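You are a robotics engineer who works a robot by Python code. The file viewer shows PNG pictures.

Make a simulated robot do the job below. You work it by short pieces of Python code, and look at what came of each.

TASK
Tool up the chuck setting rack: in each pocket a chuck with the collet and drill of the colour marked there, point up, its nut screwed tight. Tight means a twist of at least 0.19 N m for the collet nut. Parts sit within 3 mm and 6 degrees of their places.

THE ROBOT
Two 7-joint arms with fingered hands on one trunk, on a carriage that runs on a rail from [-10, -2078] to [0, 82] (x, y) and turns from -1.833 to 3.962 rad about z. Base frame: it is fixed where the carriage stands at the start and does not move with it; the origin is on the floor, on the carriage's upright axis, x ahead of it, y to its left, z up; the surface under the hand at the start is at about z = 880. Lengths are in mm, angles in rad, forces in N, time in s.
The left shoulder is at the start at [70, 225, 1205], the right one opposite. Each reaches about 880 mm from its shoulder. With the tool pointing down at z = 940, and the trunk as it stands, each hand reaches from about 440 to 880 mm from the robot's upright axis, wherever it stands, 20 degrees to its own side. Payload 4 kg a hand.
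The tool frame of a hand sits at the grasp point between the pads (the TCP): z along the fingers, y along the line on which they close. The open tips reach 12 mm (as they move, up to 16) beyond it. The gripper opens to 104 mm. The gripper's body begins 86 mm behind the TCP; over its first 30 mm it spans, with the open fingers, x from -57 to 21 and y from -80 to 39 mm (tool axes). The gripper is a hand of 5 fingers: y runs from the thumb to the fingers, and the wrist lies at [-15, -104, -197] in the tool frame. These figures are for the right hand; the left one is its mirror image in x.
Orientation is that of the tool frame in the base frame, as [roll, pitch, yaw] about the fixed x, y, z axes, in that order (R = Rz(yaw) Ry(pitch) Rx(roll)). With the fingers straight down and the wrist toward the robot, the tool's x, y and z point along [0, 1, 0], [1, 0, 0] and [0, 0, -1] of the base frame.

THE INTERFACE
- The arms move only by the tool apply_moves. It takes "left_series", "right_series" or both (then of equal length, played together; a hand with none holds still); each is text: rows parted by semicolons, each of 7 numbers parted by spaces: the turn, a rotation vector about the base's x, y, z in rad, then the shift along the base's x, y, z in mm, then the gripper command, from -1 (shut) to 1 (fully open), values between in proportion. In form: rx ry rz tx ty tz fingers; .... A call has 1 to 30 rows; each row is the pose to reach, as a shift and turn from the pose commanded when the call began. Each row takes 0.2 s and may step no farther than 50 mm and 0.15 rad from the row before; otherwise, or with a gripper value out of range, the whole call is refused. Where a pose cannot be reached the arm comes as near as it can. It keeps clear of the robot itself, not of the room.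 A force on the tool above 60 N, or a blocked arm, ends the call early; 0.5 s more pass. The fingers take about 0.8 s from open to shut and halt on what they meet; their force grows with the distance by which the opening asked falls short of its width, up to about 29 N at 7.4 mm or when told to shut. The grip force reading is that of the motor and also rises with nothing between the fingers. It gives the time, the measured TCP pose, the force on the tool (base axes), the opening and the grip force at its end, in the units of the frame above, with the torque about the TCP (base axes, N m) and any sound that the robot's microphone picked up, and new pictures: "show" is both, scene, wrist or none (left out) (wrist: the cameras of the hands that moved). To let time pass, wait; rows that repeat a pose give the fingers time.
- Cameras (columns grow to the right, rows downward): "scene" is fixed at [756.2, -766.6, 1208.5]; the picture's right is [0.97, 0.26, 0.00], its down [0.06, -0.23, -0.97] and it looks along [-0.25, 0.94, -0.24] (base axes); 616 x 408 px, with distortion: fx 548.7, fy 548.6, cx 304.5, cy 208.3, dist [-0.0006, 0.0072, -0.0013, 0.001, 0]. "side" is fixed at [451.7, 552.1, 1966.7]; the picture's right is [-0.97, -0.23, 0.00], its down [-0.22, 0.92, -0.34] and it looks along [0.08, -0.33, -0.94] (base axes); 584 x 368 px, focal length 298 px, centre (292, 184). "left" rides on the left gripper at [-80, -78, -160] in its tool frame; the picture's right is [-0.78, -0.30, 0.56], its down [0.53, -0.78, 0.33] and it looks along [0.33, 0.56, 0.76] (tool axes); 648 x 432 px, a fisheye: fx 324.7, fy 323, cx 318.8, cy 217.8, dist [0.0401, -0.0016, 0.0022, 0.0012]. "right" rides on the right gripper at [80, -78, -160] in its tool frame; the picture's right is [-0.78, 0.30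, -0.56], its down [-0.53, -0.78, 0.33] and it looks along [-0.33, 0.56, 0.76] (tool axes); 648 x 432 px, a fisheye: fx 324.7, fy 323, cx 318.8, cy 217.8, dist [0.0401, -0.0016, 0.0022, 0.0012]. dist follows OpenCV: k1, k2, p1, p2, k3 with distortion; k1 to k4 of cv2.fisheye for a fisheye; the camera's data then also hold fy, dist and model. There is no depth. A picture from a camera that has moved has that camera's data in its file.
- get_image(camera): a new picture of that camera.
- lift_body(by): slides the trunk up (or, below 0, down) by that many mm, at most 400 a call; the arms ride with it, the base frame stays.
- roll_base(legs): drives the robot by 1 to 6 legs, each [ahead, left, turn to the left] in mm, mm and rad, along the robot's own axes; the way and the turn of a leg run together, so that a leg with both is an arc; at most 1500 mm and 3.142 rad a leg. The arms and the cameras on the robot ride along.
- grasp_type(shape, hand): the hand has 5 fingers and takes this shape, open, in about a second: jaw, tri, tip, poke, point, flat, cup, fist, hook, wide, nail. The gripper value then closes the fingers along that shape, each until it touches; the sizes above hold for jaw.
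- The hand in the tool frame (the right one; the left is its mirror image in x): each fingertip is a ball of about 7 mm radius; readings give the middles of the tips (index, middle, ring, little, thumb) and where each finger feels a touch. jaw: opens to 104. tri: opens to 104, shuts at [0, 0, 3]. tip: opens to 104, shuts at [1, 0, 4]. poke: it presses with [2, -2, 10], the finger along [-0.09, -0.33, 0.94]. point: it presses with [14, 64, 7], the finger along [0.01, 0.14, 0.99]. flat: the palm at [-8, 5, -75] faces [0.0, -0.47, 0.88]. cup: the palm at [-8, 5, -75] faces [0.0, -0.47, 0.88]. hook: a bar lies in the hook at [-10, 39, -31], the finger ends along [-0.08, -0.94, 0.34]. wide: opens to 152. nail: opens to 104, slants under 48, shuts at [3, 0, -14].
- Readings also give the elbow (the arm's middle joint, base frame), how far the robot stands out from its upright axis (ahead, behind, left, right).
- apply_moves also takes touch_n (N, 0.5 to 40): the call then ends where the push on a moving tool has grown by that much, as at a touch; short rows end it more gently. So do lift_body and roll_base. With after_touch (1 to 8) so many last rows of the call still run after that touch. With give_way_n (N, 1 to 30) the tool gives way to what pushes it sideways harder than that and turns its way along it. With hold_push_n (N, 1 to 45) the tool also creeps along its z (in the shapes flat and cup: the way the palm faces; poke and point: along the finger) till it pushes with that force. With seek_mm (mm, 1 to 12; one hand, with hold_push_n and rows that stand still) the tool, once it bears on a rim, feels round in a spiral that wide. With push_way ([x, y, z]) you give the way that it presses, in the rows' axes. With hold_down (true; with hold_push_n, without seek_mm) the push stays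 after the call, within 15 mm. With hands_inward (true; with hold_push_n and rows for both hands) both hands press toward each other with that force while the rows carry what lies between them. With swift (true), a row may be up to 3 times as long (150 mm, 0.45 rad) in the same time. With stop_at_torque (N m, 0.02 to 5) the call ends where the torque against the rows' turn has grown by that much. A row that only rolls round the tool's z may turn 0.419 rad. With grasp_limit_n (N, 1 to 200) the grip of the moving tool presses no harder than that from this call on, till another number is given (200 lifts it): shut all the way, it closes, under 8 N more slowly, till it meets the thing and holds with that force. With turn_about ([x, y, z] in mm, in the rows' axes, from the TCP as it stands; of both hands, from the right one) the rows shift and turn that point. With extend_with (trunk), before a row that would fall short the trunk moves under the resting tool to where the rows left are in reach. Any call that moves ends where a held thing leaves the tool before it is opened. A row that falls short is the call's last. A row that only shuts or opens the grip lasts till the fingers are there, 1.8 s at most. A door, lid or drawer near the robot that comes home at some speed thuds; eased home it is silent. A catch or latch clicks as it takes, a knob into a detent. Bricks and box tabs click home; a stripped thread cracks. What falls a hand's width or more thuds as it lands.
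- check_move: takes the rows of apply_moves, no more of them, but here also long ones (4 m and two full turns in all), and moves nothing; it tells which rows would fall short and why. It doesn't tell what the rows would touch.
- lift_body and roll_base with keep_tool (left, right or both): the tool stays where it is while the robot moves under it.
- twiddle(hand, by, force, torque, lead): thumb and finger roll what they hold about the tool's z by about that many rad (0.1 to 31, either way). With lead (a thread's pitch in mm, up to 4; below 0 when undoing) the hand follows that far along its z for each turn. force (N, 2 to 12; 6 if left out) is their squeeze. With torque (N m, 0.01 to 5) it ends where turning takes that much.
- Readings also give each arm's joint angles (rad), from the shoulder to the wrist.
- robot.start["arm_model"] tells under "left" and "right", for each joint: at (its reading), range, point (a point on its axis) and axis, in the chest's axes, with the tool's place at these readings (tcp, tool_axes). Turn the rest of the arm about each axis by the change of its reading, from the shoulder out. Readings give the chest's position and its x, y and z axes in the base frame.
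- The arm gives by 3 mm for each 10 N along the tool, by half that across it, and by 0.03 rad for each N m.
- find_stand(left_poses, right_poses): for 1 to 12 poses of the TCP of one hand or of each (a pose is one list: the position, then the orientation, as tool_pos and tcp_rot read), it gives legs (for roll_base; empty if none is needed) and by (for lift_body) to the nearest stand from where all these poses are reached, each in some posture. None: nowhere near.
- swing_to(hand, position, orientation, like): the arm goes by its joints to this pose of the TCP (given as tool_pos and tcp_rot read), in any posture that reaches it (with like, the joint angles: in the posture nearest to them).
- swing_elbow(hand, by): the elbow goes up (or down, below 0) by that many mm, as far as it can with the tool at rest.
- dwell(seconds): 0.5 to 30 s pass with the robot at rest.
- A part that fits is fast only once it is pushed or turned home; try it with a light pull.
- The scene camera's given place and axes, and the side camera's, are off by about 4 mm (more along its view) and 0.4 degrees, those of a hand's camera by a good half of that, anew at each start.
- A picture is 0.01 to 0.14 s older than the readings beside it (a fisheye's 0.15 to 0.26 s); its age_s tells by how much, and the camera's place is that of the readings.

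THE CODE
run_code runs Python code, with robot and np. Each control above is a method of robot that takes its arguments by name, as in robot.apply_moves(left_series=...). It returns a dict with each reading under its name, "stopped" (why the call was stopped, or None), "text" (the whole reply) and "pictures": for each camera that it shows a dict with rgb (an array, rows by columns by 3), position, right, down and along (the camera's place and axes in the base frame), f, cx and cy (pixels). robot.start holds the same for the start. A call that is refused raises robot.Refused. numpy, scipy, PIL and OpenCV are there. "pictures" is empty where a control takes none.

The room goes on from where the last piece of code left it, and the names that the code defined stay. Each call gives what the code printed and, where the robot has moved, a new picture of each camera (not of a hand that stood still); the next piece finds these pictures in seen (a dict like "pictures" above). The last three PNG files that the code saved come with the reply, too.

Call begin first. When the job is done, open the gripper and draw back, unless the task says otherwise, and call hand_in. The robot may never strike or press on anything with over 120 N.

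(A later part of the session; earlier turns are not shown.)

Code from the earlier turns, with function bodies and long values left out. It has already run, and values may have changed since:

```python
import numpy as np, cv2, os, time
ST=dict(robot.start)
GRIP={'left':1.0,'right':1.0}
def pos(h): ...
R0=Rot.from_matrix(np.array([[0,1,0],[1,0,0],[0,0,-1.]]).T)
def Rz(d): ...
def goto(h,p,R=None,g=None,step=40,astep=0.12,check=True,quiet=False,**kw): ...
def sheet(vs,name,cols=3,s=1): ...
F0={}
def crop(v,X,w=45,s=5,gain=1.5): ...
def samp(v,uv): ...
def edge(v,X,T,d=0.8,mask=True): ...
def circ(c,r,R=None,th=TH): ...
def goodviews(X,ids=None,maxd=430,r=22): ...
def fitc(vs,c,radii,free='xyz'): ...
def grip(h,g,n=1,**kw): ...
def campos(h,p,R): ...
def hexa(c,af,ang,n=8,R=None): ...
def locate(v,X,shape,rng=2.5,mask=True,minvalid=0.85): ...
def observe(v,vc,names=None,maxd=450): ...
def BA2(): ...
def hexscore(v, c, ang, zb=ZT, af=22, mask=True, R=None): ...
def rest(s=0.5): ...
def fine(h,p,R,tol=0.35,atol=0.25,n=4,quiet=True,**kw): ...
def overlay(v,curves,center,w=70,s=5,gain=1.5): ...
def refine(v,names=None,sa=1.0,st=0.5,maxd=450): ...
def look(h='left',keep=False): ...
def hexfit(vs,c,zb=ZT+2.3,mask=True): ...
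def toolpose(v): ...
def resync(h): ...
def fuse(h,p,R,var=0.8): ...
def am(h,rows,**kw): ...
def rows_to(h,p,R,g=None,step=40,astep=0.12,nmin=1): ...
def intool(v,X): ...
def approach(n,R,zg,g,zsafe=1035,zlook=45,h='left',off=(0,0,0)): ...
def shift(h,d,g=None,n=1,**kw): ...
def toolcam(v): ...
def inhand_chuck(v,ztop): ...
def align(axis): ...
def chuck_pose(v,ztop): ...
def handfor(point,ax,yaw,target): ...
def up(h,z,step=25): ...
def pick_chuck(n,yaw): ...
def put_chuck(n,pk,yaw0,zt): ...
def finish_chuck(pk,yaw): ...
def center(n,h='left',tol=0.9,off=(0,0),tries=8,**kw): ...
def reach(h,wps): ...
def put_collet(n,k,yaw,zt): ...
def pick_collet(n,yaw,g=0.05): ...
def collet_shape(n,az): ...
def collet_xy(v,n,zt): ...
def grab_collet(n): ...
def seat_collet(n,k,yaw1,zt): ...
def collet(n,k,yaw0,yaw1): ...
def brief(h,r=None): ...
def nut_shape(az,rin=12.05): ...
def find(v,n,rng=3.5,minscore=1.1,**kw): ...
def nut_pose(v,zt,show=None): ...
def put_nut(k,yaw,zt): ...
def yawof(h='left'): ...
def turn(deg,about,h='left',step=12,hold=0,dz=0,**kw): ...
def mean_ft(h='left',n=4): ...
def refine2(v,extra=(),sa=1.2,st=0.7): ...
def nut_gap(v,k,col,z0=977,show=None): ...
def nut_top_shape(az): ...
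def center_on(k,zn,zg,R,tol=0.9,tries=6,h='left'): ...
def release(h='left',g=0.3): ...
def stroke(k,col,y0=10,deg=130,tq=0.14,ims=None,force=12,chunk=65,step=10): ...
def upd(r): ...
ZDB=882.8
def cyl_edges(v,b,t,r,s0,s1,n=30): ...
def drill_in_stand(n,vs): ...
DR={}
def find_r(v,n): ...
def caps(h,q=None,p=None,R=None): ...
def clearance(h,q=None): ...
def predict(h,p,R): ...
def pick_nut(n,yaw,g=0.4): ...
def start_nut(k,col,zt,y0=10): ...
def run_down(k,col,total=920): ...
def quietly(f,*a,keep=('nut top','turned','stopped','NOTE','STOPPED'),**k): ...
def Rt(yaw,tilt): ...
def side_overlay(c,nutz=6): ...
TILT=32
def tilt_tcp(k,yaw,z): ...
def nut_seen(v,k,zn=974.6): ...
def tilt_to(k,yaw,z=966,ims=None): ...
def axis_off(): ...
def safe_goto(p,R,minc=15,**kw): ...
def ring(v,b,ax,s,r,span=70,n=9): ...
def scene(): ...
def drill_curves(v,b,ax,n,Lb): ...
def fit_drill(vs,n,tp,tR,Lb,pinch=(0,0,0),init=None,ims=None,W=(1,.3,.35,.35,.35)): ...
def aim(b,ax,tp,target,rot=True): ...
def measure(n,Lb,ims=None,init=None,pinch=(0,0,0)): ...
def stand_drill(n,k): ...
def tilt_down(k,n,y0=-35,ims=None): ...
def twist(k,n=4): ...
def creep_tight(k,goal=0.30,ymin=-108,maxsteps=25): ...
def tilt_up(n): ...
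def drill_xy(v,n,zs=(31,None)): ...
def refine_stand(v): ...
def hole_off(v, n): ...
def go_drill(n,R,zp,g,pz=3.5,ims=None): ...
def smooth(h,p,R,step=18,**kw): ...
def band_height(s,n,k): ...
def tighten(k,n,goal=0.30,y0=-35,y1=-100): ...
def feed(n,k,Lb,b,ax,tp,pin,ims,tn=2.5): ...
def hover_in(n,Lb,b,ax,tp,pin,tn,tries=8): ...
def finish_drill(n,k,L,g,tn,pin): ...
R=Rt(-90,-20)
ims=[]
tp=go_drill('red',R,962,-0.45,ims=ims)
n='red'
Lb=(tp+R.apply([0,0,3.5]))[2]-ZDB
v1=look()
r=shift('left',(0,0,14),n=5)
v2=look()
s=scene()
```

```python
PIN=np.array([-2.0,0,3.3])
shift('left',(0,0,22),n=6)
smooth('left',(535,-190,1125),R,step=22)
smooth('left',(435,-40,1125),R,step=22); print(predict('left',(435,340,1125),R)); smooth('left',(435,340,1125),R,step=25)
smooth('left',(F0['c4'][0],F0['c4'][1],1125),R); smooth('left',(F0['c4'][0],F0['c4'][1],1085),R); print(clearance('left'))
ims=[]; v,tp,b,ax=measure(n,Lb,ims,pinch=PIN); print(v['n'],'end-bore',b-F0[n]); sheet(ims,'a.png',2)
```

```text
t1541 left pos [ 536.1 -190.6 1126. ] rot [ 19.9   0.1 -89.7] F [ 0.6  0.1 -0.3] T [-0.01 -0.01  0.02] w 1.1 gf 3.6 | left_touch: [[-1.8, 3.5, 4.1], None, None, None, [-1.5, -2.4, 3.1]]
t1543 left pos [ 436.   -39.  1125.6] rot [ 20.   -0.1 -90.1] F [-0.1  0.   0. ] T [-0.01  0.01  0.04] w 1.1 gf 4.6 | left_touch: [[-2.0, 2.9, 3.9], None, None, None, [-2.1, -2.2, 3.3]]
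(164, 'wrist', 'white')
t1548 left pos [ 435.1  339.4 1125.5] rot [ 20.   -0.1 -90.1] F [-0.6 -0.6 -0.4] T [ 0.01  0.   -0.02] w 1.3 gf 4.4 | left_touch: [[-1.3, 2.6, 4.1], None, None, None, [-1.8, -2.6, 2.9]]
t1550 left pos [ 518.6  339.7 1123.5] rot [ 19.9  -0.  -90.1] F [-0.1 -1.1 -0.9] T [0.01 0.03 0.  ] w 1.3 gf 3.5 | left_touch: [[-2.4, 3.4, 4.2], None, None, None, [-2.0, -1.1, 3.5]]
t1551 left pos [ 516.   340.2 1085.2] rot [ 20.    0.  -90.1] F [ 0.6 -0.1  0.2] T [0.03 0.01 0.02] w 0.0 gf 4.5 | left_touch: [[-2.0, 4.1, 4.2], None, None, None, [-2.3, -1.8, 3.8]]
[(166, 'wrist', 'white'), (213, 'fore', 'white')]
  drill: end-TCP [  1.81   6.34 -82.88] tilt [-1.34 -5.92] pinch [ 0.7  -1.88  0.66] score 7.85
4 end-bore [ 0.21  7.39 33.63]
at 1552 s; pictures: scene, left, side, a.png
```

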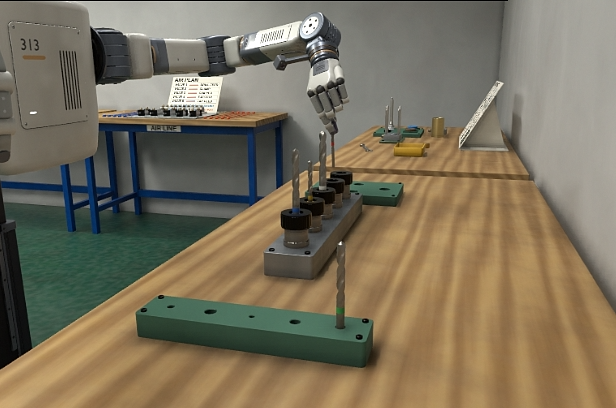

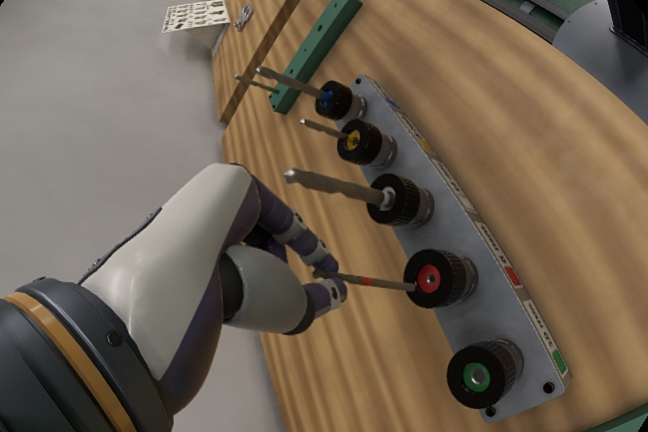

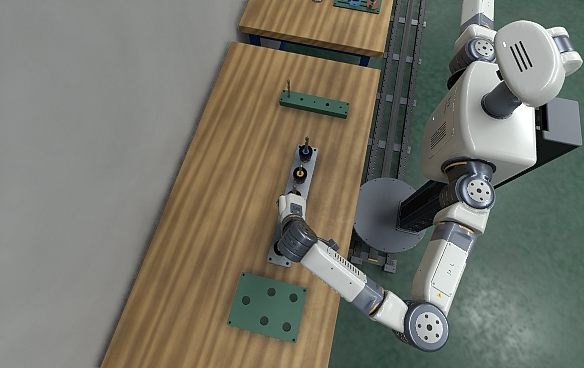

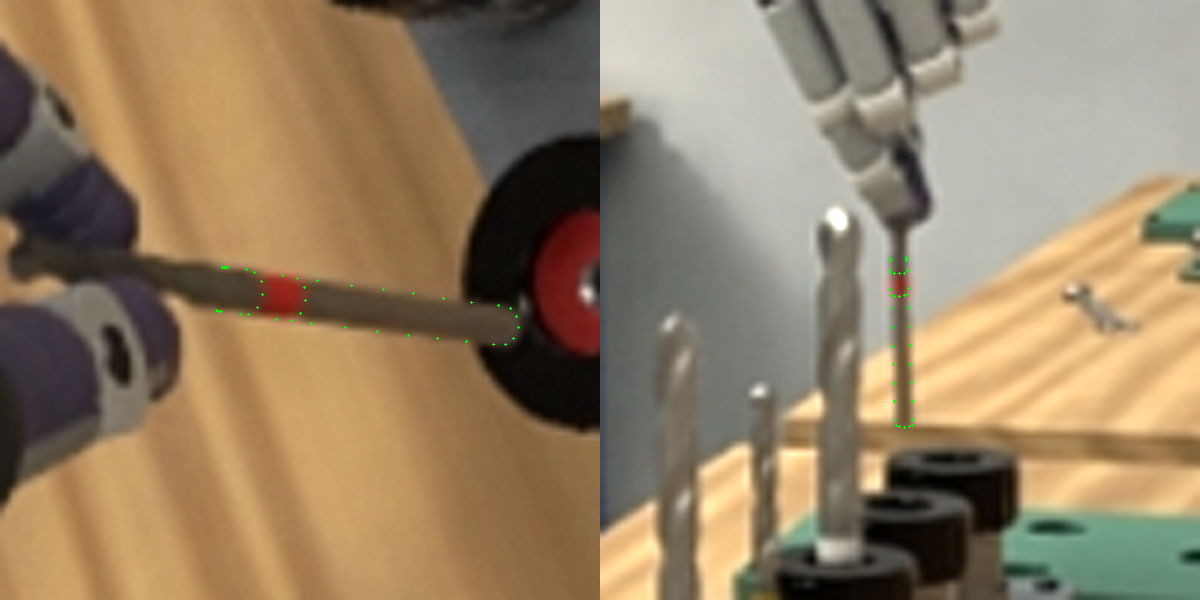

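```python
def insert(n,k,Lb,b,ax,tp,pin,tn):
    p,R=aim(b,ax,tp,F0[n]+[0,0,12]); goto('left',p,R,step=8,astep=0.04,check=False,quiet=True)
    v,tp,b,ax=measure(n,Lb,pinch=pin); print(v['n'],'end-bore',b-F0[n])
    if np.degrees(np.hypot(*ax[:2]))>2.5 or np.linalg.norm((b-F0[n])[:2])>5:
        p,R=aim(b,ax,tp,F0[n]+[0,0,10]); goto('left',p,R,step=8,astep=0.04,check=False,quiet=True)
        v,tp,b,ax=measure(n,Lb,pinch=pin); print(v['n'],'end-bore',b-F0[n])
    p,R=aim(b,ax,tp,F0[n]+[0,0,2.8],rot=False); goto('left',p,R,step=3,check=False,quiet=True,touch_n=tn)
    v,tp,b,ax=measure(n,Lb,pinch=pin); print(v['n'],'end-bore',b-F0[n])
    ok,L=hover_in(n,Lb,b,ax,tp,pin,tn); print(ok); brief('left')
    v=refine(look()); s=scene(); sheet([crop(v,F0[n]+[0,0,20],50,6,1.8),crop(s,F0[n]+[0,0,50],50,6,1.4)],'a.png',2)
    return ok,L
ok,L=insert('red','c4',Lb,b,ax,tp,PIN,2.0)
```

```text
drill: end-TCP [  0.88   0.11 -83.25] tilt [-0.34 -0.15] pinch [1.22 0.27 0.63] score 7.31
4 end-bore [ 1.61  0.86 10.73]
  drill: end-TCP [  1.27  -1.3  -84.55] tilt [-1.18  0.38] pinch [ 0.42 -0.39  1.94] score 7.33
5 end-bore [ 0.36 -1.59  2.34]
  drill: end-TCP [  1.77   0.85 -84.03] tilt [-1.25 -0.01] pinch [0.83 1.22 1.42] score 7.40
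  end-bore [ 0.2  -0.16  2.82]
  dip: depth 9.6 False
True
t1558 left pos [ 516.7  341.2 1043.5] rot [ 18.8  -5.9 -89.8] F [-0.3 -0.1 -0.4] T [0.01 0.01 0.03] w 0.2 gf 4.2
at 1558 s; pictures: scene, left, side, a.png
```

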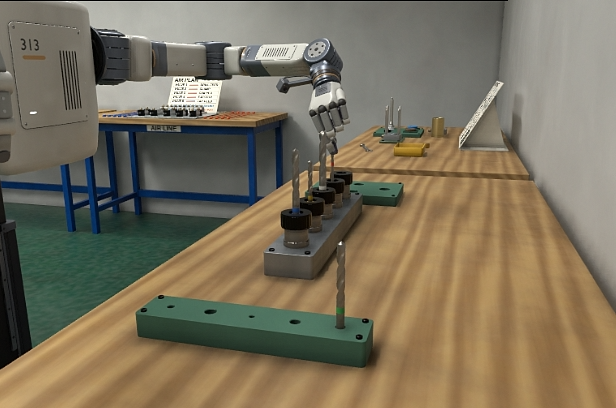

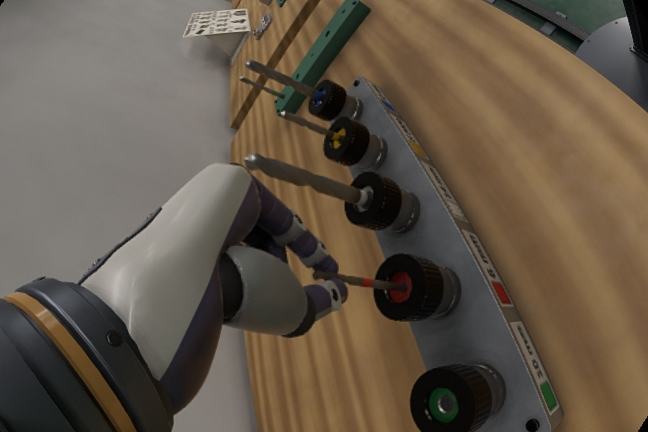

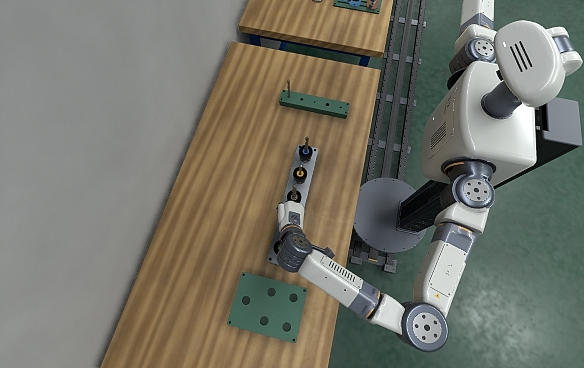

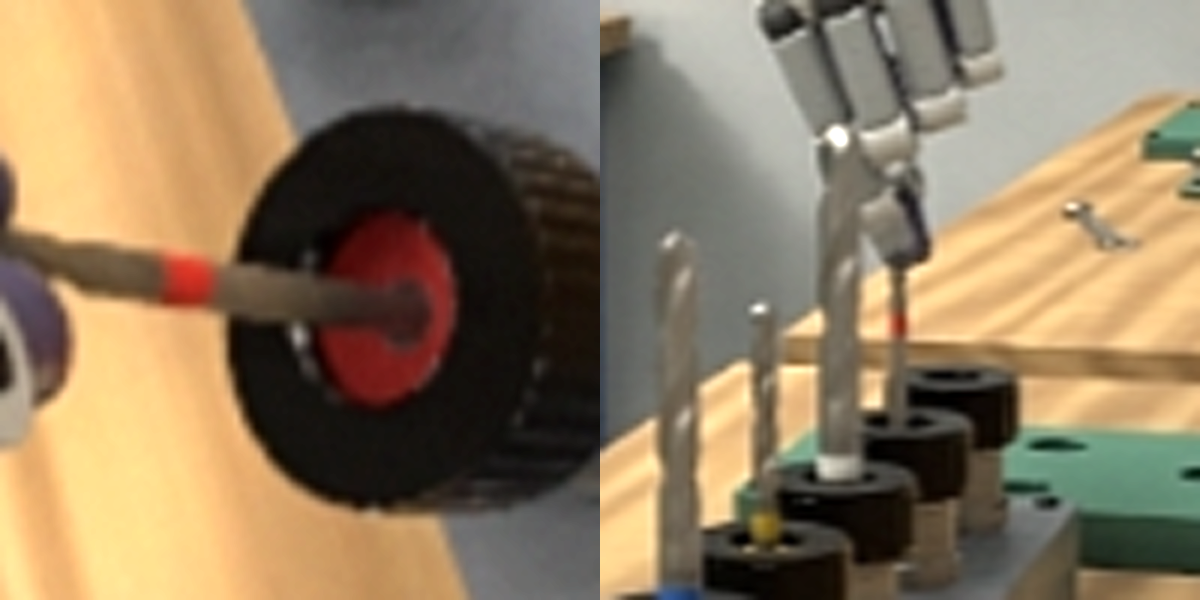

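```python
finish_drill('red','c4',L,-0.45,2.0,PIN)
safe_goto((517,350,1145),Rt(-60,10),quiet=True)
print(tighten('c4','red'))
```

```text
t1560 left pos [ 519.4  340.6 1039.4] rot [ 17.7  -5.4 -89.6] F [-0.8  0.3  0.5] T [ 0.04 -0.02 -0.02] w 0.2 gf 4.3 | left_touch: [[-1.5, 3.9, 4.1], None, None, None, [-2.2, -2.2, 2.9]]
t1563 left pos [ 517.9  341.4 1010.9] rot [ 17.7  -5.4 -89.6] F [-0.2  0.4  0.3] T [ 0.01 -0.01  0.04] w 2.6 gf 3.4 STOPPED: stopped in row 15 (left hand): the force on the tool changed by as much as was asked; the commanded pose now l | left_touch: [[-2.2, 3.1, 3.2], None, None, None, [-2.2, -2.6, 2.8]]
depth 42.20301931205836
t1571 left pos [ 518.7  339.2 1135.8] rot [ 17.7  -5.4 -89.6] F [ 0.2 -0.7 -0.4] T [-0.03  0.02  0.04] w 28.3 gf 0.0
band (-5.0, np.float32(1.0486389))
   clearance predicted (206, 'wrist', 'white') now (219, 'wrist', 'white')
   clearance predicted (219, 'wrist', 'white') now (220, 'wrist', 'red')
t1584 left pos [517.8 341.3 966.3] rot [-32.4  -0.  -35.1] F [ 0.5 -0.5 -0.2] T [ 0.   -0.02 -0.01] w 65.4 gf 0.0
   clearance predicted (85, 'wrist', 'red') now (86, 'wrist', 'red')
  off [0.8  0.09] 1.72
t1587 left pos [518.  341.2 966.4] rot [-32.3  -0.1 -35.1] F [1.9 1.  0. ] T [ 0.02 -0.03  0.06] w 41.5 gf 15.8 | left_mean force: [1.98, 0.18, -0.08] | left_touch: [[-9.0, 22.7, 3.7], [6.4, 23.3, 6.0], None, None, [0.6, -24.1, 2.6]]
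t1592 left pos [520.7 338.4 966.2] rot [-31.8  -0.  -99.9] F [ 0.2 -4.8  0.5] T [-0.11  0.02  0.07] w 40.6 gf 15.9 | left_touch: [[-10.0, 22.6, 3.8], [7.5, 23.3, 5.8], None, None, [-1.5, -24.6, 2.8]]
(85, 'wrist', 'red')
turned 974
  off [-1.12  1.17] 1.67  off [-1.12  1.37] 1.68  off [0.88 1.04] 1.66  off [0.91 0.9 ] 1.69
t1603 left pos [519.1 341.3 965.3] rot [-32.   -0.1 -34.9] F [0.6 1.1 0.2] T [-0.01 -0.04  0.01] w 40.1 gf 16.1 | left_mean force: [0.44, -0.09, -0.06] | left_touch: [[-7.0, 22.7, 4.0], [6.9, 21.7, 4.7], None, None, [-0.4, -25.5, 2.6]]
t1608 left pos [520.6 339.  966.4] rot [-31.9   0.  -99.9] F [ 1.8 -3.7  0.9] T [-0.08 -0.03  0.07] w 39.6 gf 15.4 | left_touch: [[-7.6, 23.9, 4.0], [6.4, 22.4, 4.6], None, None, [-1.7, -24.0, 3.5]]
(85, 'wrist', 'red')
turned 1039
  off [ 2.42 -0.26] 1.69  off [ 1.2  -0.88] 1.68  off [ 1.19 -0.88] 1.64  off [-0.98  1.29] 1.75  off [-1.03  1.33] 1.74
t1619 left pos [519.7 341.  964.5] rot [-31.9  -0.3 -35.3] F [ 1.3 -1.5  0.4] T [ 0.03 -0.03 -0.01] w 41.4 gf 16.0 | left_mean force: [1.49, -0.81, 0.19] | left_touch: [[-7.5, 22.5, 3.2], [7.5, 22.1, 5.6], None, None, [-1.4, -26.2, 3.4]]
t1623 left pos [519.3 339.2 964.8] rot [-32.2  -0.5 -62.9] F [ 0.4 -1.1 -0.3] T [ 0.03 -0.04  0.03] w 40.7 gf 15.7 STOPPED: stopped in row 11 (left hand): the torque grew by the amount asked; the commanded pose is now the measured one | left_touch: [[-7.9, 22.6, 2.5], [7.7, 21.9, 4.5], None, None, [-1.4, -26.3, 3.4]]
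(84, 'wrist', 'red')
   yaw -64.2 twist 0.123 F [-0.12 -0.97  0.06] 
   yaw -65.5 twist 0.146 F [-0.12 -1.2   0.13] 
   yaw -67.2 twist 0.145 F [-1.72 -1.68 -0.07] 
   yaw -68.5 twist 0.158 F [-0.03 -1.06  0.11] 
   yaw -69.9 twist 0.201 F [ 0.28 -1.68 -0.21] 
   yaw -71.0 twist 0.233 F [ 0.41 -2.26  0.01] 
   yaw -71.9 twist 0.225 F [ 0.78 -2.37  0.08] 
   yaw -73.1 twist 0.231 F [ 0.63 -1.32 -0.01] 
   yaw -73.9 twist 0.230 F [ 0.56 -0.59  0.14] 
   yaw -74.9 twist 0.240 F [ 2.14 -0.54  0.08] 
   yaw -76.0 twist 0.246 F [ 3.17 -2.51  0.02] 
   yaw -76.7 twist 0.258 F [ 2.7  -1.18  0.07] 
   yaw -77.9 twist 0.249 F [ 2.66 -2.28 -0.21] 
   yaw -79.1 twist 0.245 F [ 0.71 -1.91  0.04] 
   yaw -79.6 twist 0.275 F [ 0.72 -0.92  0.03] 
   yaw -80.7 twist 0.283 F [ 1.91 -0.68  0.25] 
   yaw -81.9 twist 0.248 F [ 0.37 -0.76  0.18] 
   yaw -82.8 twist 0.297 F [ 1.98 -2.44  0.15] 
   yaw -83.7 twist 0.302 F [ 0.88 -1.19 -0.11] 
turned 1088
True
at 1672 s; pictures: scene, left, side
```

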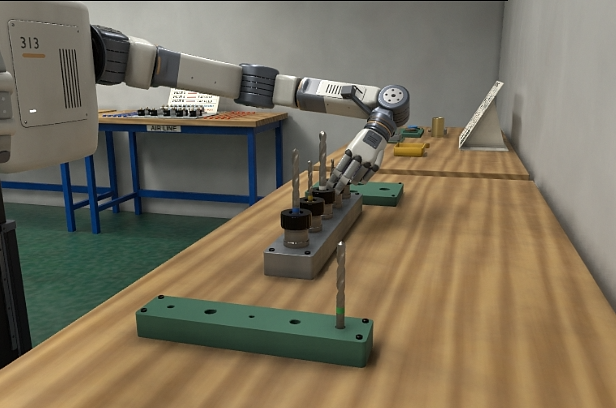

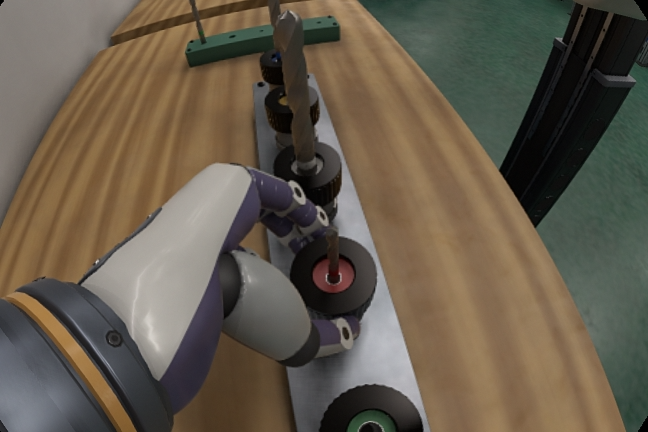

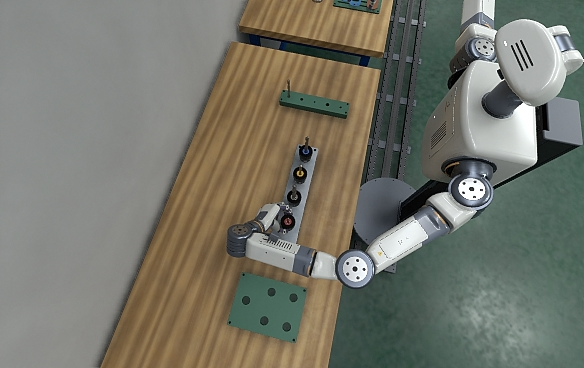

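```python
tilt_up('red'); up('left',1160)
safe_goto((560,330,1165),Rz(-60)*R0,quiet=True)
upd(robot.grasp_type(shape='tip',hand='left')); GRIP['left']=1.0; grip('left',-0.4)
R=Rt(-62,-15)
print(reach('left',[((640,-80,1165),R),((645,-191,1110),R),((645,-191,1003),R),((645,-191,1135),R),((640,430,1135),R),((518,430,1135),R),((518,430,1045),R)]))
safe_goto((640,-80,1165),R,quiet=True)
ims=[]; tp=go_drill('green',R,1001,-0.4,ims=ims); sheet(ims,'a.png',2); brief('left'); print(ST['left_fingertips'])
```

```text
t1680 left pos [ 518.2  340.3 1119.4] rot [-31.9   0.  -84.4] F [-0.3  0.2 -0.6] T [-0.01  0.01 -0.03] w 66.3 gf 0.1
   clearance predicted (219, 'wrist', 'white') now (218, 'wrist', 'white')
every row is in reach
   clearance predicted (175, 'wrist', 'white') now (189, 'upper', 'white')
   clearance predicted (163, 'fore', 'blue') now (163, 'fore', 'blue')
   clearance predicted (115, 'fore', 'blue') now (111, 'fore', 'blue')
n 2 hand off [-0.11 -0.42  0.61]
   clearance predicted (84, 'fore', 'blue') now (79, 'fore', 'blue')
  n 2 err [-0.78  1.   -0.73] drill side [0.03 0.4 ] 1.15 hole (array([ 0.71, -0.3 ,  0.  ]), np.float64(1.5950722694396973))
t1698 left pos [ 644.9 -191.9 1004.8] rot [ 15.    0.1 -62. ] F [-0.4  0.  -0.6] T [-0.03 -0.01  0.02] w 31.8 gf 0.1
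[[-0.2, 21.4, 4.2], [8.9, -4.3, -47.3], [25.2, -7.0, -54.5], [36.2, -8.0, -61.9], [-0.4, -22.8, 2.9]]
at 1698 s; pictures: scene, left, side, a.png
```

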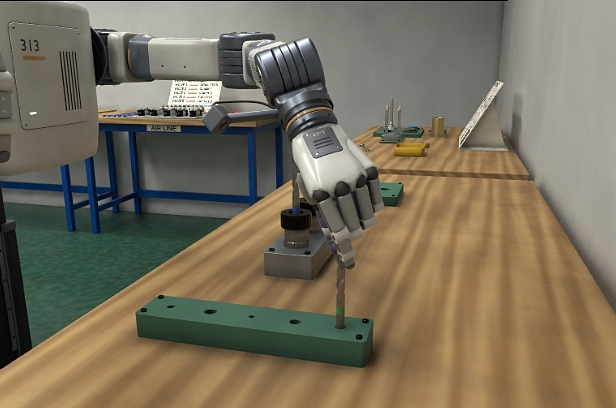

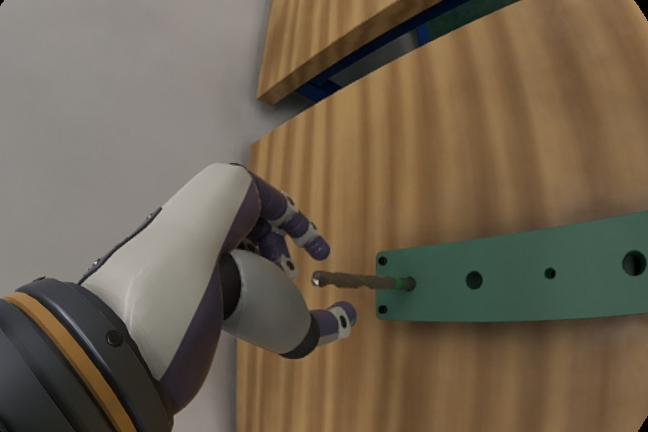

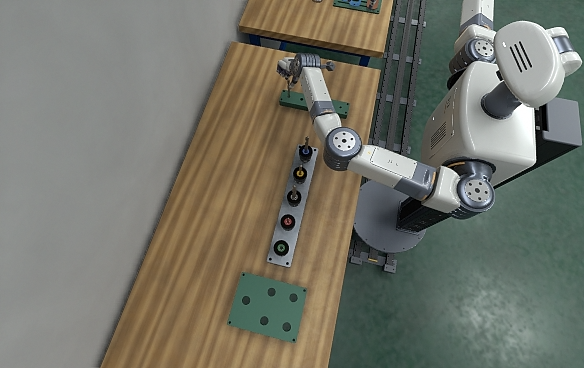

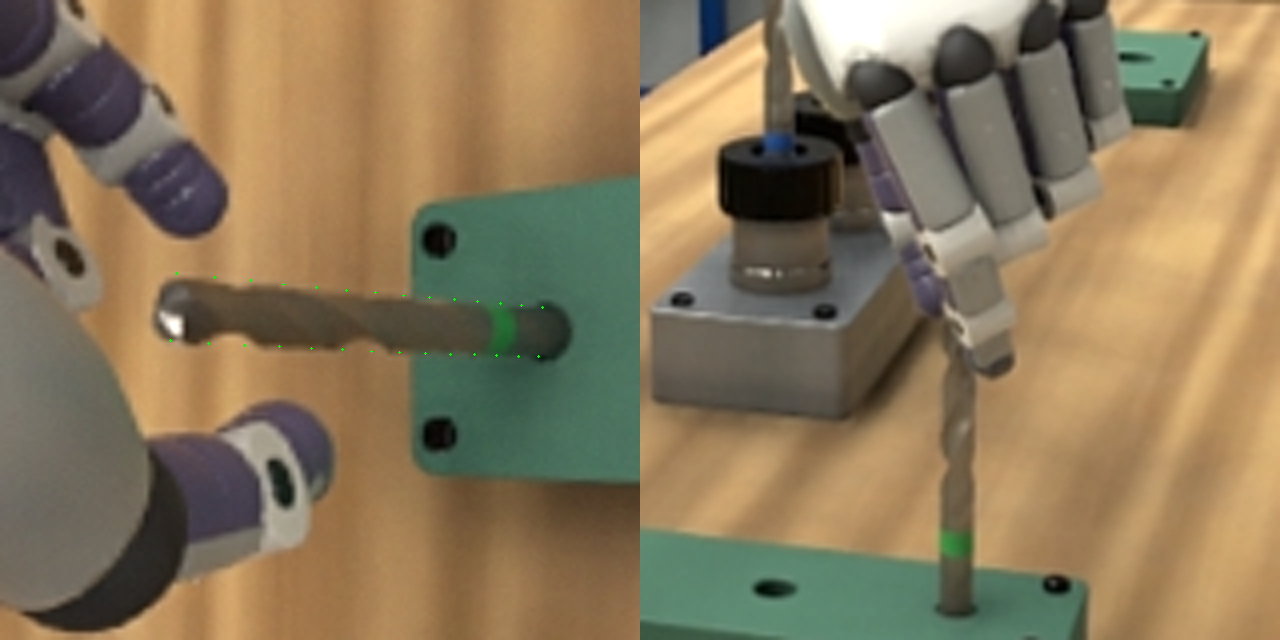

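```python
n='green'
for i in range(5):
    if i==0: shift('left',(-0.4,0.6,-3.5))
    v=refine(look()); tp,tR=toolpose(v); e=np.array([*DR[n][1][:2],998])-(tp+R.apply([0,0,3.5])); et=R.inv().apply(e*[1,1,0]); print(e,et)
    if abs(et[0])<0.7+0.1*i and abs(et[1])<1.6: break
    shift('left',e*[0.45,0.45,0.3])
Lb=(tp+R.apply([0,0,3.5]))[2]-ZDB; print(Lb)
r=grip('left',-1,grasp_limit_n=3); r=grip('left',-1,grasp_limit_n=6); brief('left',r); print(ST['left_fingertips'])
v1=look()
r=shift('left',(0,0,14),n=5); brief('left',r); print(ST['left_fingertips'])
v2=look(); s=scene()
sheet([crop(u,u['raw']['tp']+[0,0,-30],60,5,1.6) for u in(v1,v2)]+[crop(s,pos('left')+[0,0,-40],60,5,1.3)],'a.png',3)
```

```text
[ 0.68 -0.39  0.74] [0.4  0.66 0.11]
114.4561196584333
t1701 left pos [ 644.  -189.9 1000.9] rot [ 15.1   0.  -62. ] F [-0.5 -0.6  1.5] T [0.01 0.02 0.  ] w 3.7 gf 6.3 | left_mean force: [0.51, 0.05, 0.65] | left_touch: [[-0.9, 4.7, 3.5], None, None, None, [-0.9, -4.6, 3.3]]
[[-1.5, 8.6, 3.6], [8.7, -3.7, -55.2], [24.9, -6.6, -63.0], [35.5, -6.2, -67.8], [0.6, -9.7, 2.8]]
t1703 left pos [ 644.  -191.6 1013.4] rot [ 15.1   0.1 -62.1] F [-0.3 -0.3  0. ] T [-0.02 -0.02  0.03] w 3.8 gf 6.1 | left_touch: [[-1.3, 3.8, 5.0], None, None, None, [-1.2, -5.1, 3.3]]
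[[-1.5, 8.6, 3.6], [8.9, -2.2, -57.9], [24.7, -4.8, -66.2], [36.8, -5.6, -70.7], [0.6, -9.7, 2.8]]
at 1704 s; pictures: scene, left, side, a.png
```

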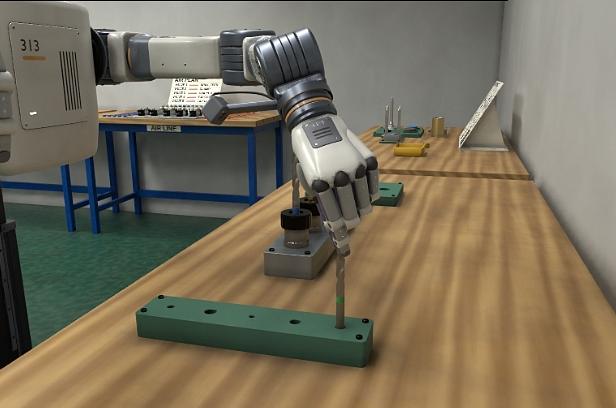

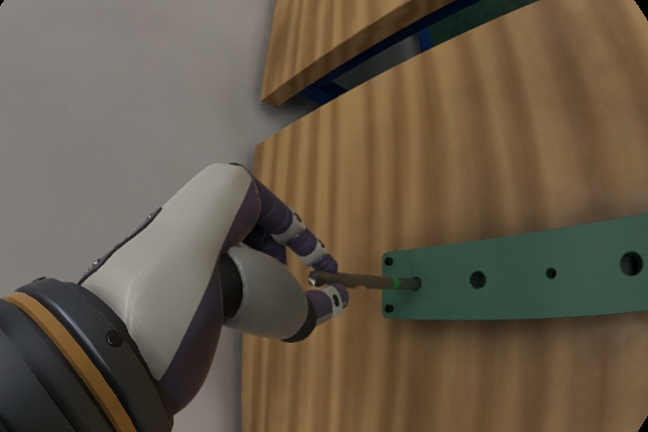

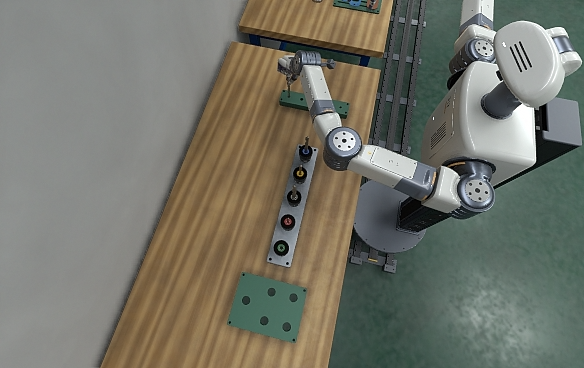

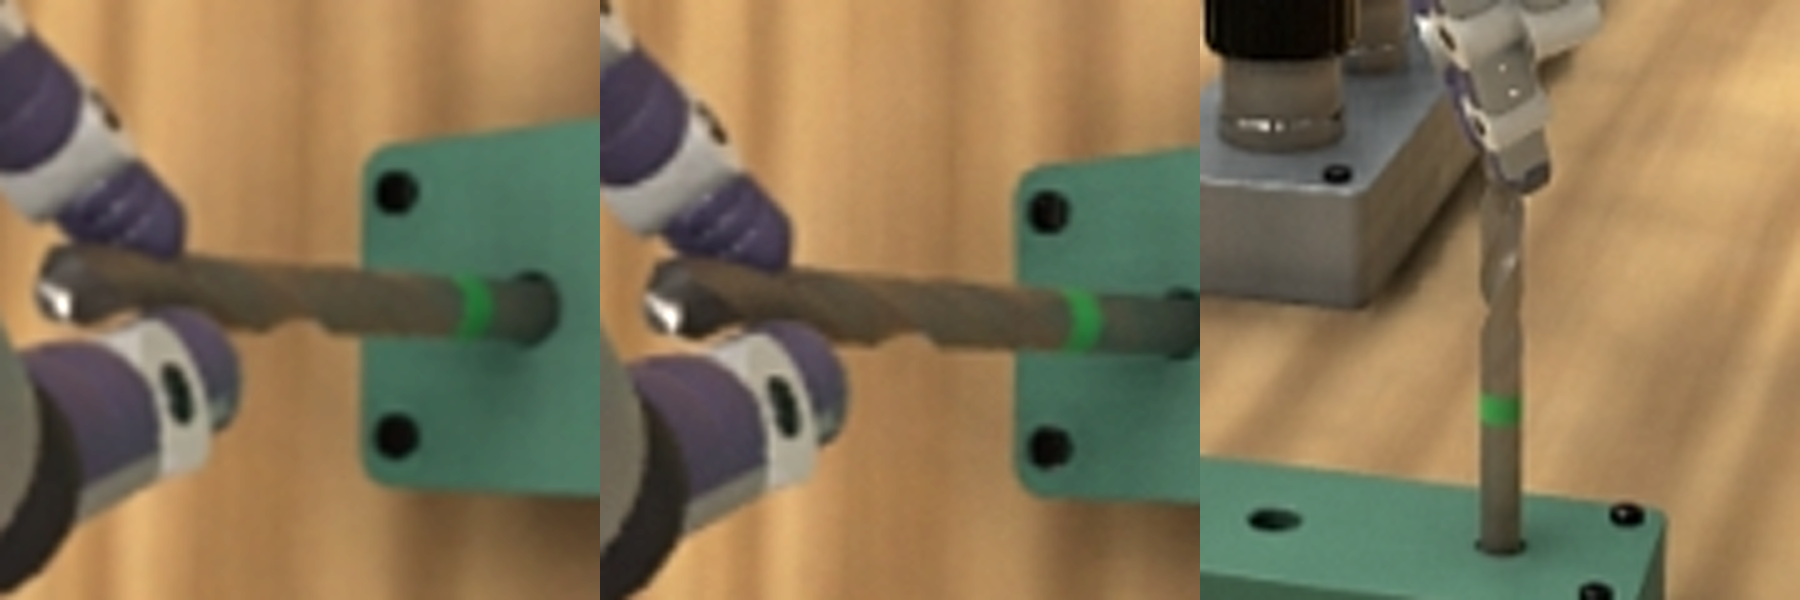

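```python
PIN=np.array([-1.2,0,3.5])
shift('left',(0,0,22),n=6)
smooth('left',(645,-191,1140),R,step=22)
print(predict('left',(635,430,1140),R))
smooth('left',(635,120,1140),R,step=25); print(clearance('left')); smooth('left',(635,430,1140),R,step=25); print(clearance('left'))
smooth('left',(F0['c5'][0],F0['c5'][1],1125),R); print(clearance('left'))
ims=[]; v,tp,b,ax=measure(n,Lb,ims,pinch=PIN); print(v['n'],'end-bore',b-F0[n]); sheet(ims,'a.png',2)
```

```text
t1707 left pos [ 644.9 -190.4 1140.4] rot [ 15.    0.2 -61.9] F [0.1 0.1 0. ] T [0.02 0.01 0.  ] w 1.8 gf 6.1 | left_touch: [[-1.9, 3.7, 4.0], None, None, None, [-0.9, -6.4, 2.6]]
(155, 'upper', 'white')
t1711 left pos [ 635.6  120.9 1140.6] rot [ 15.1   0.1 -62. ] F [ 0.6 -1.2 -0.4] T [-0.01  0.02  0.03] w 1.8 gf 5.6 | left_touch: [[-1.2, 3.2, 4.0], None, None, None, [-1.1, -6.4, 2.4]]
[(163, 'fore', 'white'), (168, 'wrist', 'white')]
t1715 left pos [ 635.4  430.1 1140.1] rot [ 15.1  -0.1 -62.1] F [-0.1 -0.4 -0.5] T [-0.01 -0.01  0.  ] w 1.9 gf 5.9 | left_touch: [[-1.7, 3.7, 3.4], None, None, None, [-2.1, -5.6, 3.2]]
[(249, 'cam', 'white'), (258, 'cam', 'red')]
t1717 left pos [ 517.3  429.6 1123.4] rot [ 15.2  -0.  -62. ] F [ 0.3  0.2 -0.4] T [ 0.01 -0.01  0.  ] w 1.9 gf 5.8 | left_touch: [[-2.3, 3.0, 3.4], None, None, None, [-1.7, -6.3, 4.0]]
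[(245, 'wrist', 'red'), (249, 'wrist', 'white')]
  drill: end-TCP [   0.26    3.19 -117.38] tilt [ 0.16 -1.27] pinch [ 0.79  0.79 -0.74] score 7.31
5 end-bore [-1.27  3.24 36.57]
at 1718 s; pictures: scene, left, side, a.png
```

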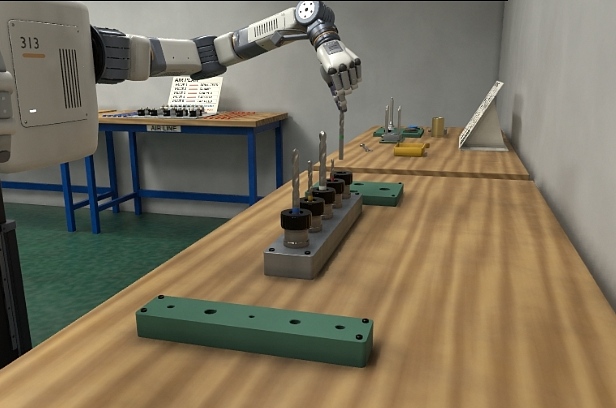

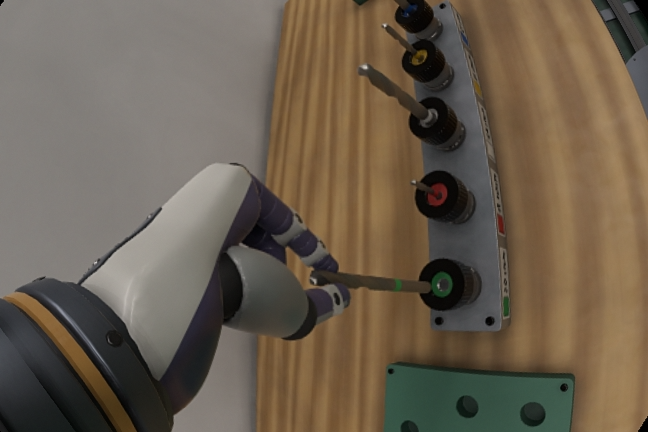

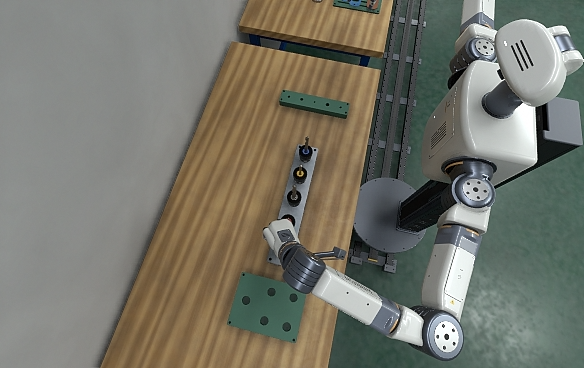

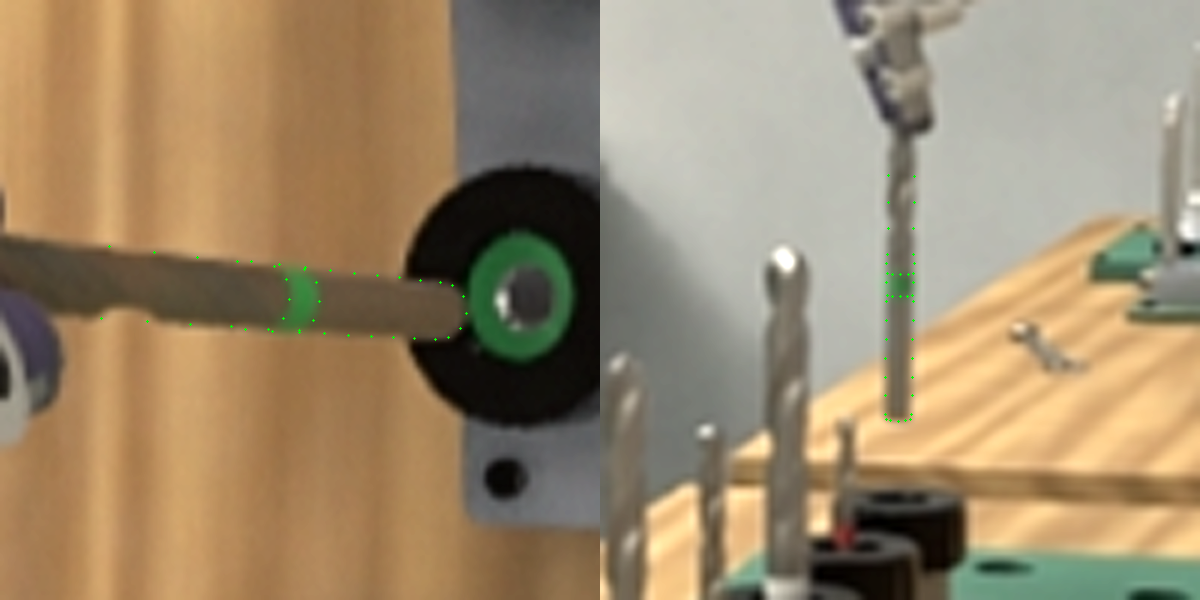

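```python
ok,L=insert('green','c5',Lb,b,ax,tp,PIN,2.5)
```

```text
drill: end-TCP [  -0.46    0.78 -119.72] tilt [ 0.3  -0.06] pinch [0.35 0.88 1.58] score 6.86
3 end-bore [-0.73 -0.62 10.2 ]
  drill: end-TCP [   1.13    4.49 -120.58] tilt [ 0.14 -2.08] pinch [1.62 0.46 2.51] score 6.44
3 end-bore [-0.35  4.55  3.1 ]
  drill: end-TCP [  -1.29    4.52 -118.89] tilt [ 0.66 -2.17] pinch [0.25 0.36 0.84] score 6.92
  end-bore [0.21 1.78 2.65]
  drill: end-TCP [  -0.97    4.38 -119.16] tilt [ 0.48 -1.87] pinch [0.2  0.82 1.08] score 6.86
  end-bore [-0.24 -0.36  2.54]
  dip: depth 8.6 False
True
t1725 left pos [ 519.1  425.6 1079.4] rot [ 14.6  -1.4 -61.9] F [ 0.6 -0.1 -0.8] T [ 0.01 -0.01  0.03] w 3.1 gf 5.8
at 1726 s; pictures: scene, left, side, a.png
```

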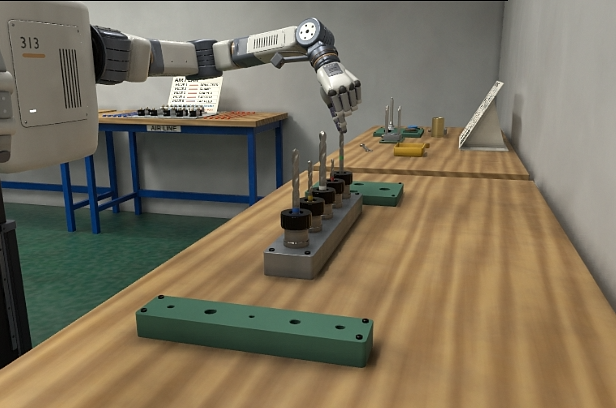

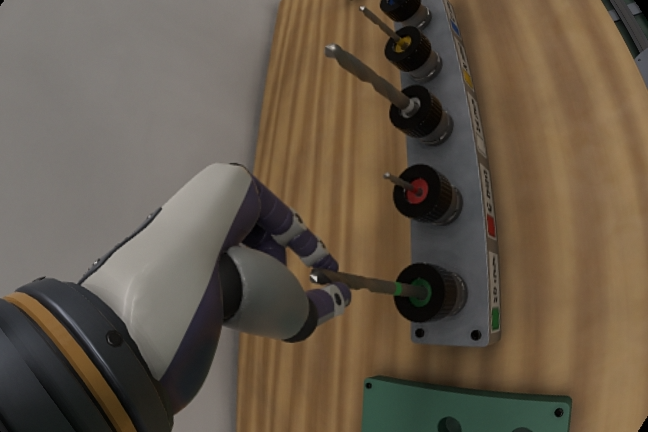

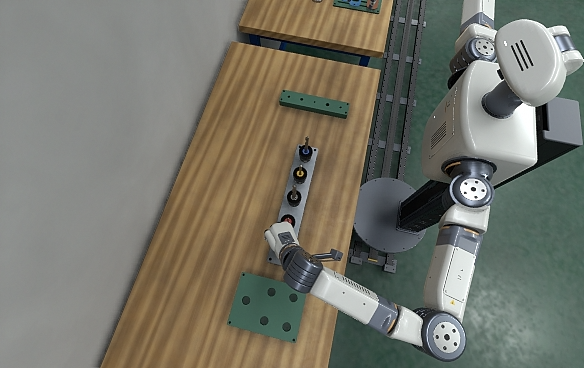

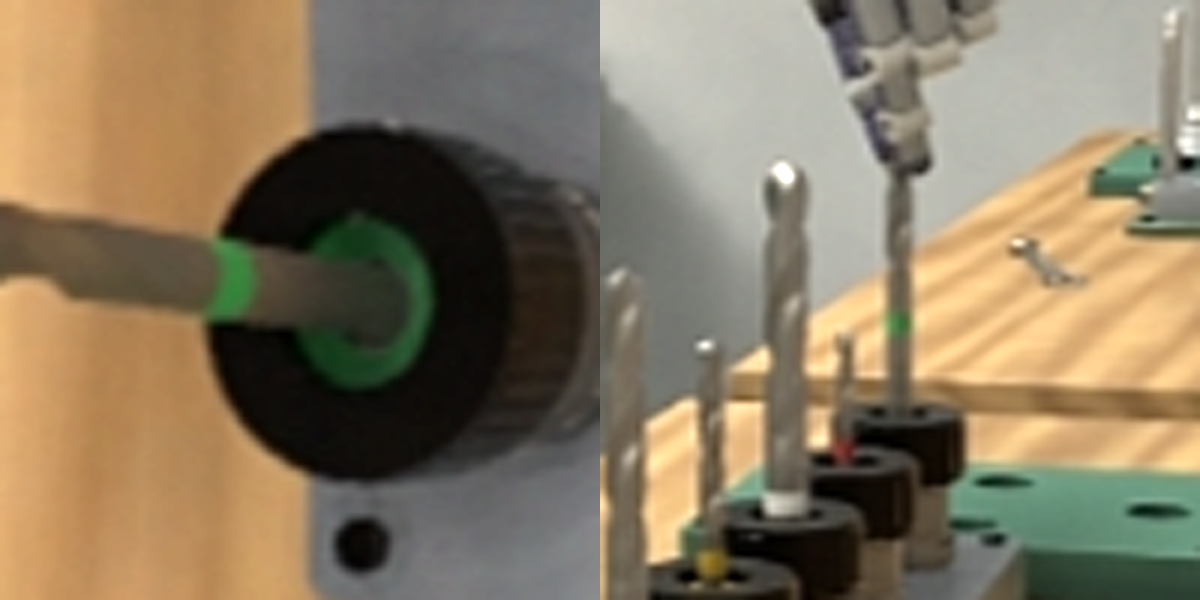

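```python
finish_drill('green','c5',L,-0.4,2.5,PIN)
safe_goto((518,440,1145),Rt(-50,10),quiet=True)
print(reach('left',[(tilt_tcp('c5',-35,1145),Rt(-35,TILT))]+[(tilt_tcp('c5',y,966),Rt(y,TILT)) for y in(-35,-70,-106)]))
print(tighten('c5','green'))
```

```text
t1727 left pos [ 519.   429.5 1077.3] rot [ 13.6  -3.7 -61.9] F [-0.2  0.  -0.1] T [ 0.02  0.02 -0.02] w 4.7 gf 6.1 | left_touch: [[-1.9, 4.1, 3.4], None, None, None, [-2.2, -6.7, 3.2]]
t1730 left pos [ 519.2  430.1 1047.1] rot [ 13.6  -3.7 -61.9] F [-0.4 -0.9  0.8] T [-0.02 -0.02 -0.01] w 5.2 gf 5.8 STOPPED: stopped in row 15 (left hand): the force on the tool changed by as much as was asked; the commanded pose now l | left_touch: [[-1.8, 3.7, 3.9], None, None, None, [-0.9, -4.9, 2.2]]
depth 40.90650919165125
t1737 left pos [ 518.1  430.  1135.3] rot [ 13.6  -3.7 -61.9] F [0.9 0.8 0.3] T [-0.01  0.01 -0.01] w 29.4 gf 0.0
band (-2.25, np.float32(1.0173297))
   clearance predicted (183, 'wrist', 'green') now (195, 'wrist', 'green')
left hand would fall short: row 4 (row 4: joint 3, 5, 6 at its end (1 is at the shoulder); short by 2.0 mm and 0.07 rad; no clear posture reaches the last pose from here; it does with the tool turned by [0.105, -0.227, -0.105] rad about the base axes; with ext
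   clearance predicted (183, 'wrist', 'green') now (182, 'wrist', 'green')
t1749 left pos [519.4 430.8 965.6] rot [-32.    0.1 -35.2] F [ 0.3 -0.7  0.3] T [0.01 0.   0.05] w 66.8 gf 0.1
   clearance predicted (70, 'wrist', 'green') now (69, 'wrist', 'green')
  off [-0.32  0.74] 1.69
t1752 left pos [519.5 430.9 965.6] rot [-32.    0.1 -35.2] F [ 0.8 -0.6 -0.4] T [ 0.04 -0.01  0.01] w 41.2 gf 16.4 | left_mean force: [0.56, 0.35, -0.14] | left_touch: [[-8.6, 23.1, 3.6], [7.7, 21.8, 4.1], None, None, [-1.7, -26.0, 3.5]]
t1761 left pos [520.2 428.4 966.1] rot [-31.6  -0.1 -99.5] F [ 2.2 -3.1  0.1] T [-0.01 -0.04  0.05] w 40.0 gf 15.3 | left_touch: [[-7.6, 23.7, 3.0], [8.1, 22.5, 4.6], None, None, [-1.0, -25.2, 4.4]]
(43, 'fore', 'green')
turned 974
  off [-2.23  1.27] 1.63  off [-0.84 -0.96] 1.53  off [ 2.11 -2.03] 1.55  off [-1.15  1.16] 1.61  off [ 1.13 -1.18] 1.61
t1772 left pos [519.5 432.3 967.2] rot [-32.1  -0.2 -35. ] F [0.9 0.1 0.6] T [-0.02 -0.01  0.05] w 40.1 gf 16.6 | left_mean force: [0.39, -0.53, 0.32] | left_touch: [[-8.4, 22.3, 2.6], [8.3, 21.8, 4.9], None, None, [0.2, -26.2, 3.6]]
t1780 left pos [519.  427.1 966. ] rot [-31.7   0.  -99.9] F [ 3.9 -3.1 -0.7] T [ 0.04 -0.01  0.03] w 40.1 gf 15.7 | left_touch: [[-7.1, 22.7, 3.7], [8.2, 22.1, 5.3], None, None, [0.0, -26.8, 3.3]]
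(46, 'fore', 'green')
turned 1039
  off [ 1.24 -0.85] 1.61  off [ 1.17 -0.97] 1.66  off [ 0.5  -0.64] 1.62
t1792 left pos [519.1 431.2 964.9] rot [-32.1   0.1 -35.2] F [-0.6 -1.4 -0.2] T [ 0.   -0.04 -0.03] w 41.4 gf 16.0 | left_mean force: [0.11, -0.83, 0.0] | left_touch: [[-8.0, 23.8, 2.7], [9.6, 22.5, 4.0], None, None, [-0.3, -25.3, 2.6]]
t1796 left pos [519.8 430.3 966.3] rot [-31.6  -0.1 -63.3] F [-1.3 -1.  -0.2] T [ 0.03 -0.01  0.05] w 40.5 gf 15.8 STOPPED: stopped in row 11 (left hand): the torque grew by the amount asked; the commanded pose is now the measured one | left_touch: [[-7.4, 23.6, 3.4], [8.8, 22.3, 3.9], None, None, [0.7, -24.9, 2.4]]
(69, 'wrist', 'green')
   yaw -64.5 twist 0.114 F [-1.33 -1.38  0.09] 
   yaw -66.4 twist 0.142 F [-0.3  -0.93 -0.02] 
   yaw -67.6 twist 0.165 F [-0.11 -0.76  0.  ] 
   yaw -69.5 twist 0.168 F [ 0.28 -1.41  0.09] 
   yaw -70.6 twist 0.178 F [ 0.15 -0.47  1.04] 
   yaw -72.1 twist 0.178 F [-0.13 -1.4   0.18] 
   yaw -73.9 twist 0.116 F [ 2.1  -0.73 -0.17] 
   yaw -75.6 twist 0.081 F [ 3.28 -0.61  0.16] 
   yaw -76.7 twist 0.148 F [ 3.78 -0.18  0.01] 
   yaw -77.8 twist 0.204 F [ 3.44 -0.66 -0.02] 
   yaw -79.0 twist 0.210 F [ 2.95 -0.12  0.43] 
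   yaw -79.9 twist 0.201 F [ 3.38 -0.3   0.27] 
   yaw -81.1 twist 0.222 F [ 3.36 -0.33  0.32] 
   yaw -82.2 twist 0.197 F [ 3.32 -1.18  0.37] 
   yaw -83.4 twist 0.251 F [ 2.87 -0.98  0.29] 
   yaw -84.6 twist 0.250 F [ 3.05 -1.25  0.33] 
   yaw -85.4 twist 0.257 F [ 2.75 -0.46  0.19] 
   yaw -86.6 twist 0.238 F [ 3.  -1.7  0.2] 
   yaw -87.5 twist 0.266 F [ 3.02 -0.3   0.34] 
   yaw -88.5 twist 0.307 F [ 2.79 -0.57  0.43] 
turned 1092
True
at 1847 s; pictures: scene, left, side
```

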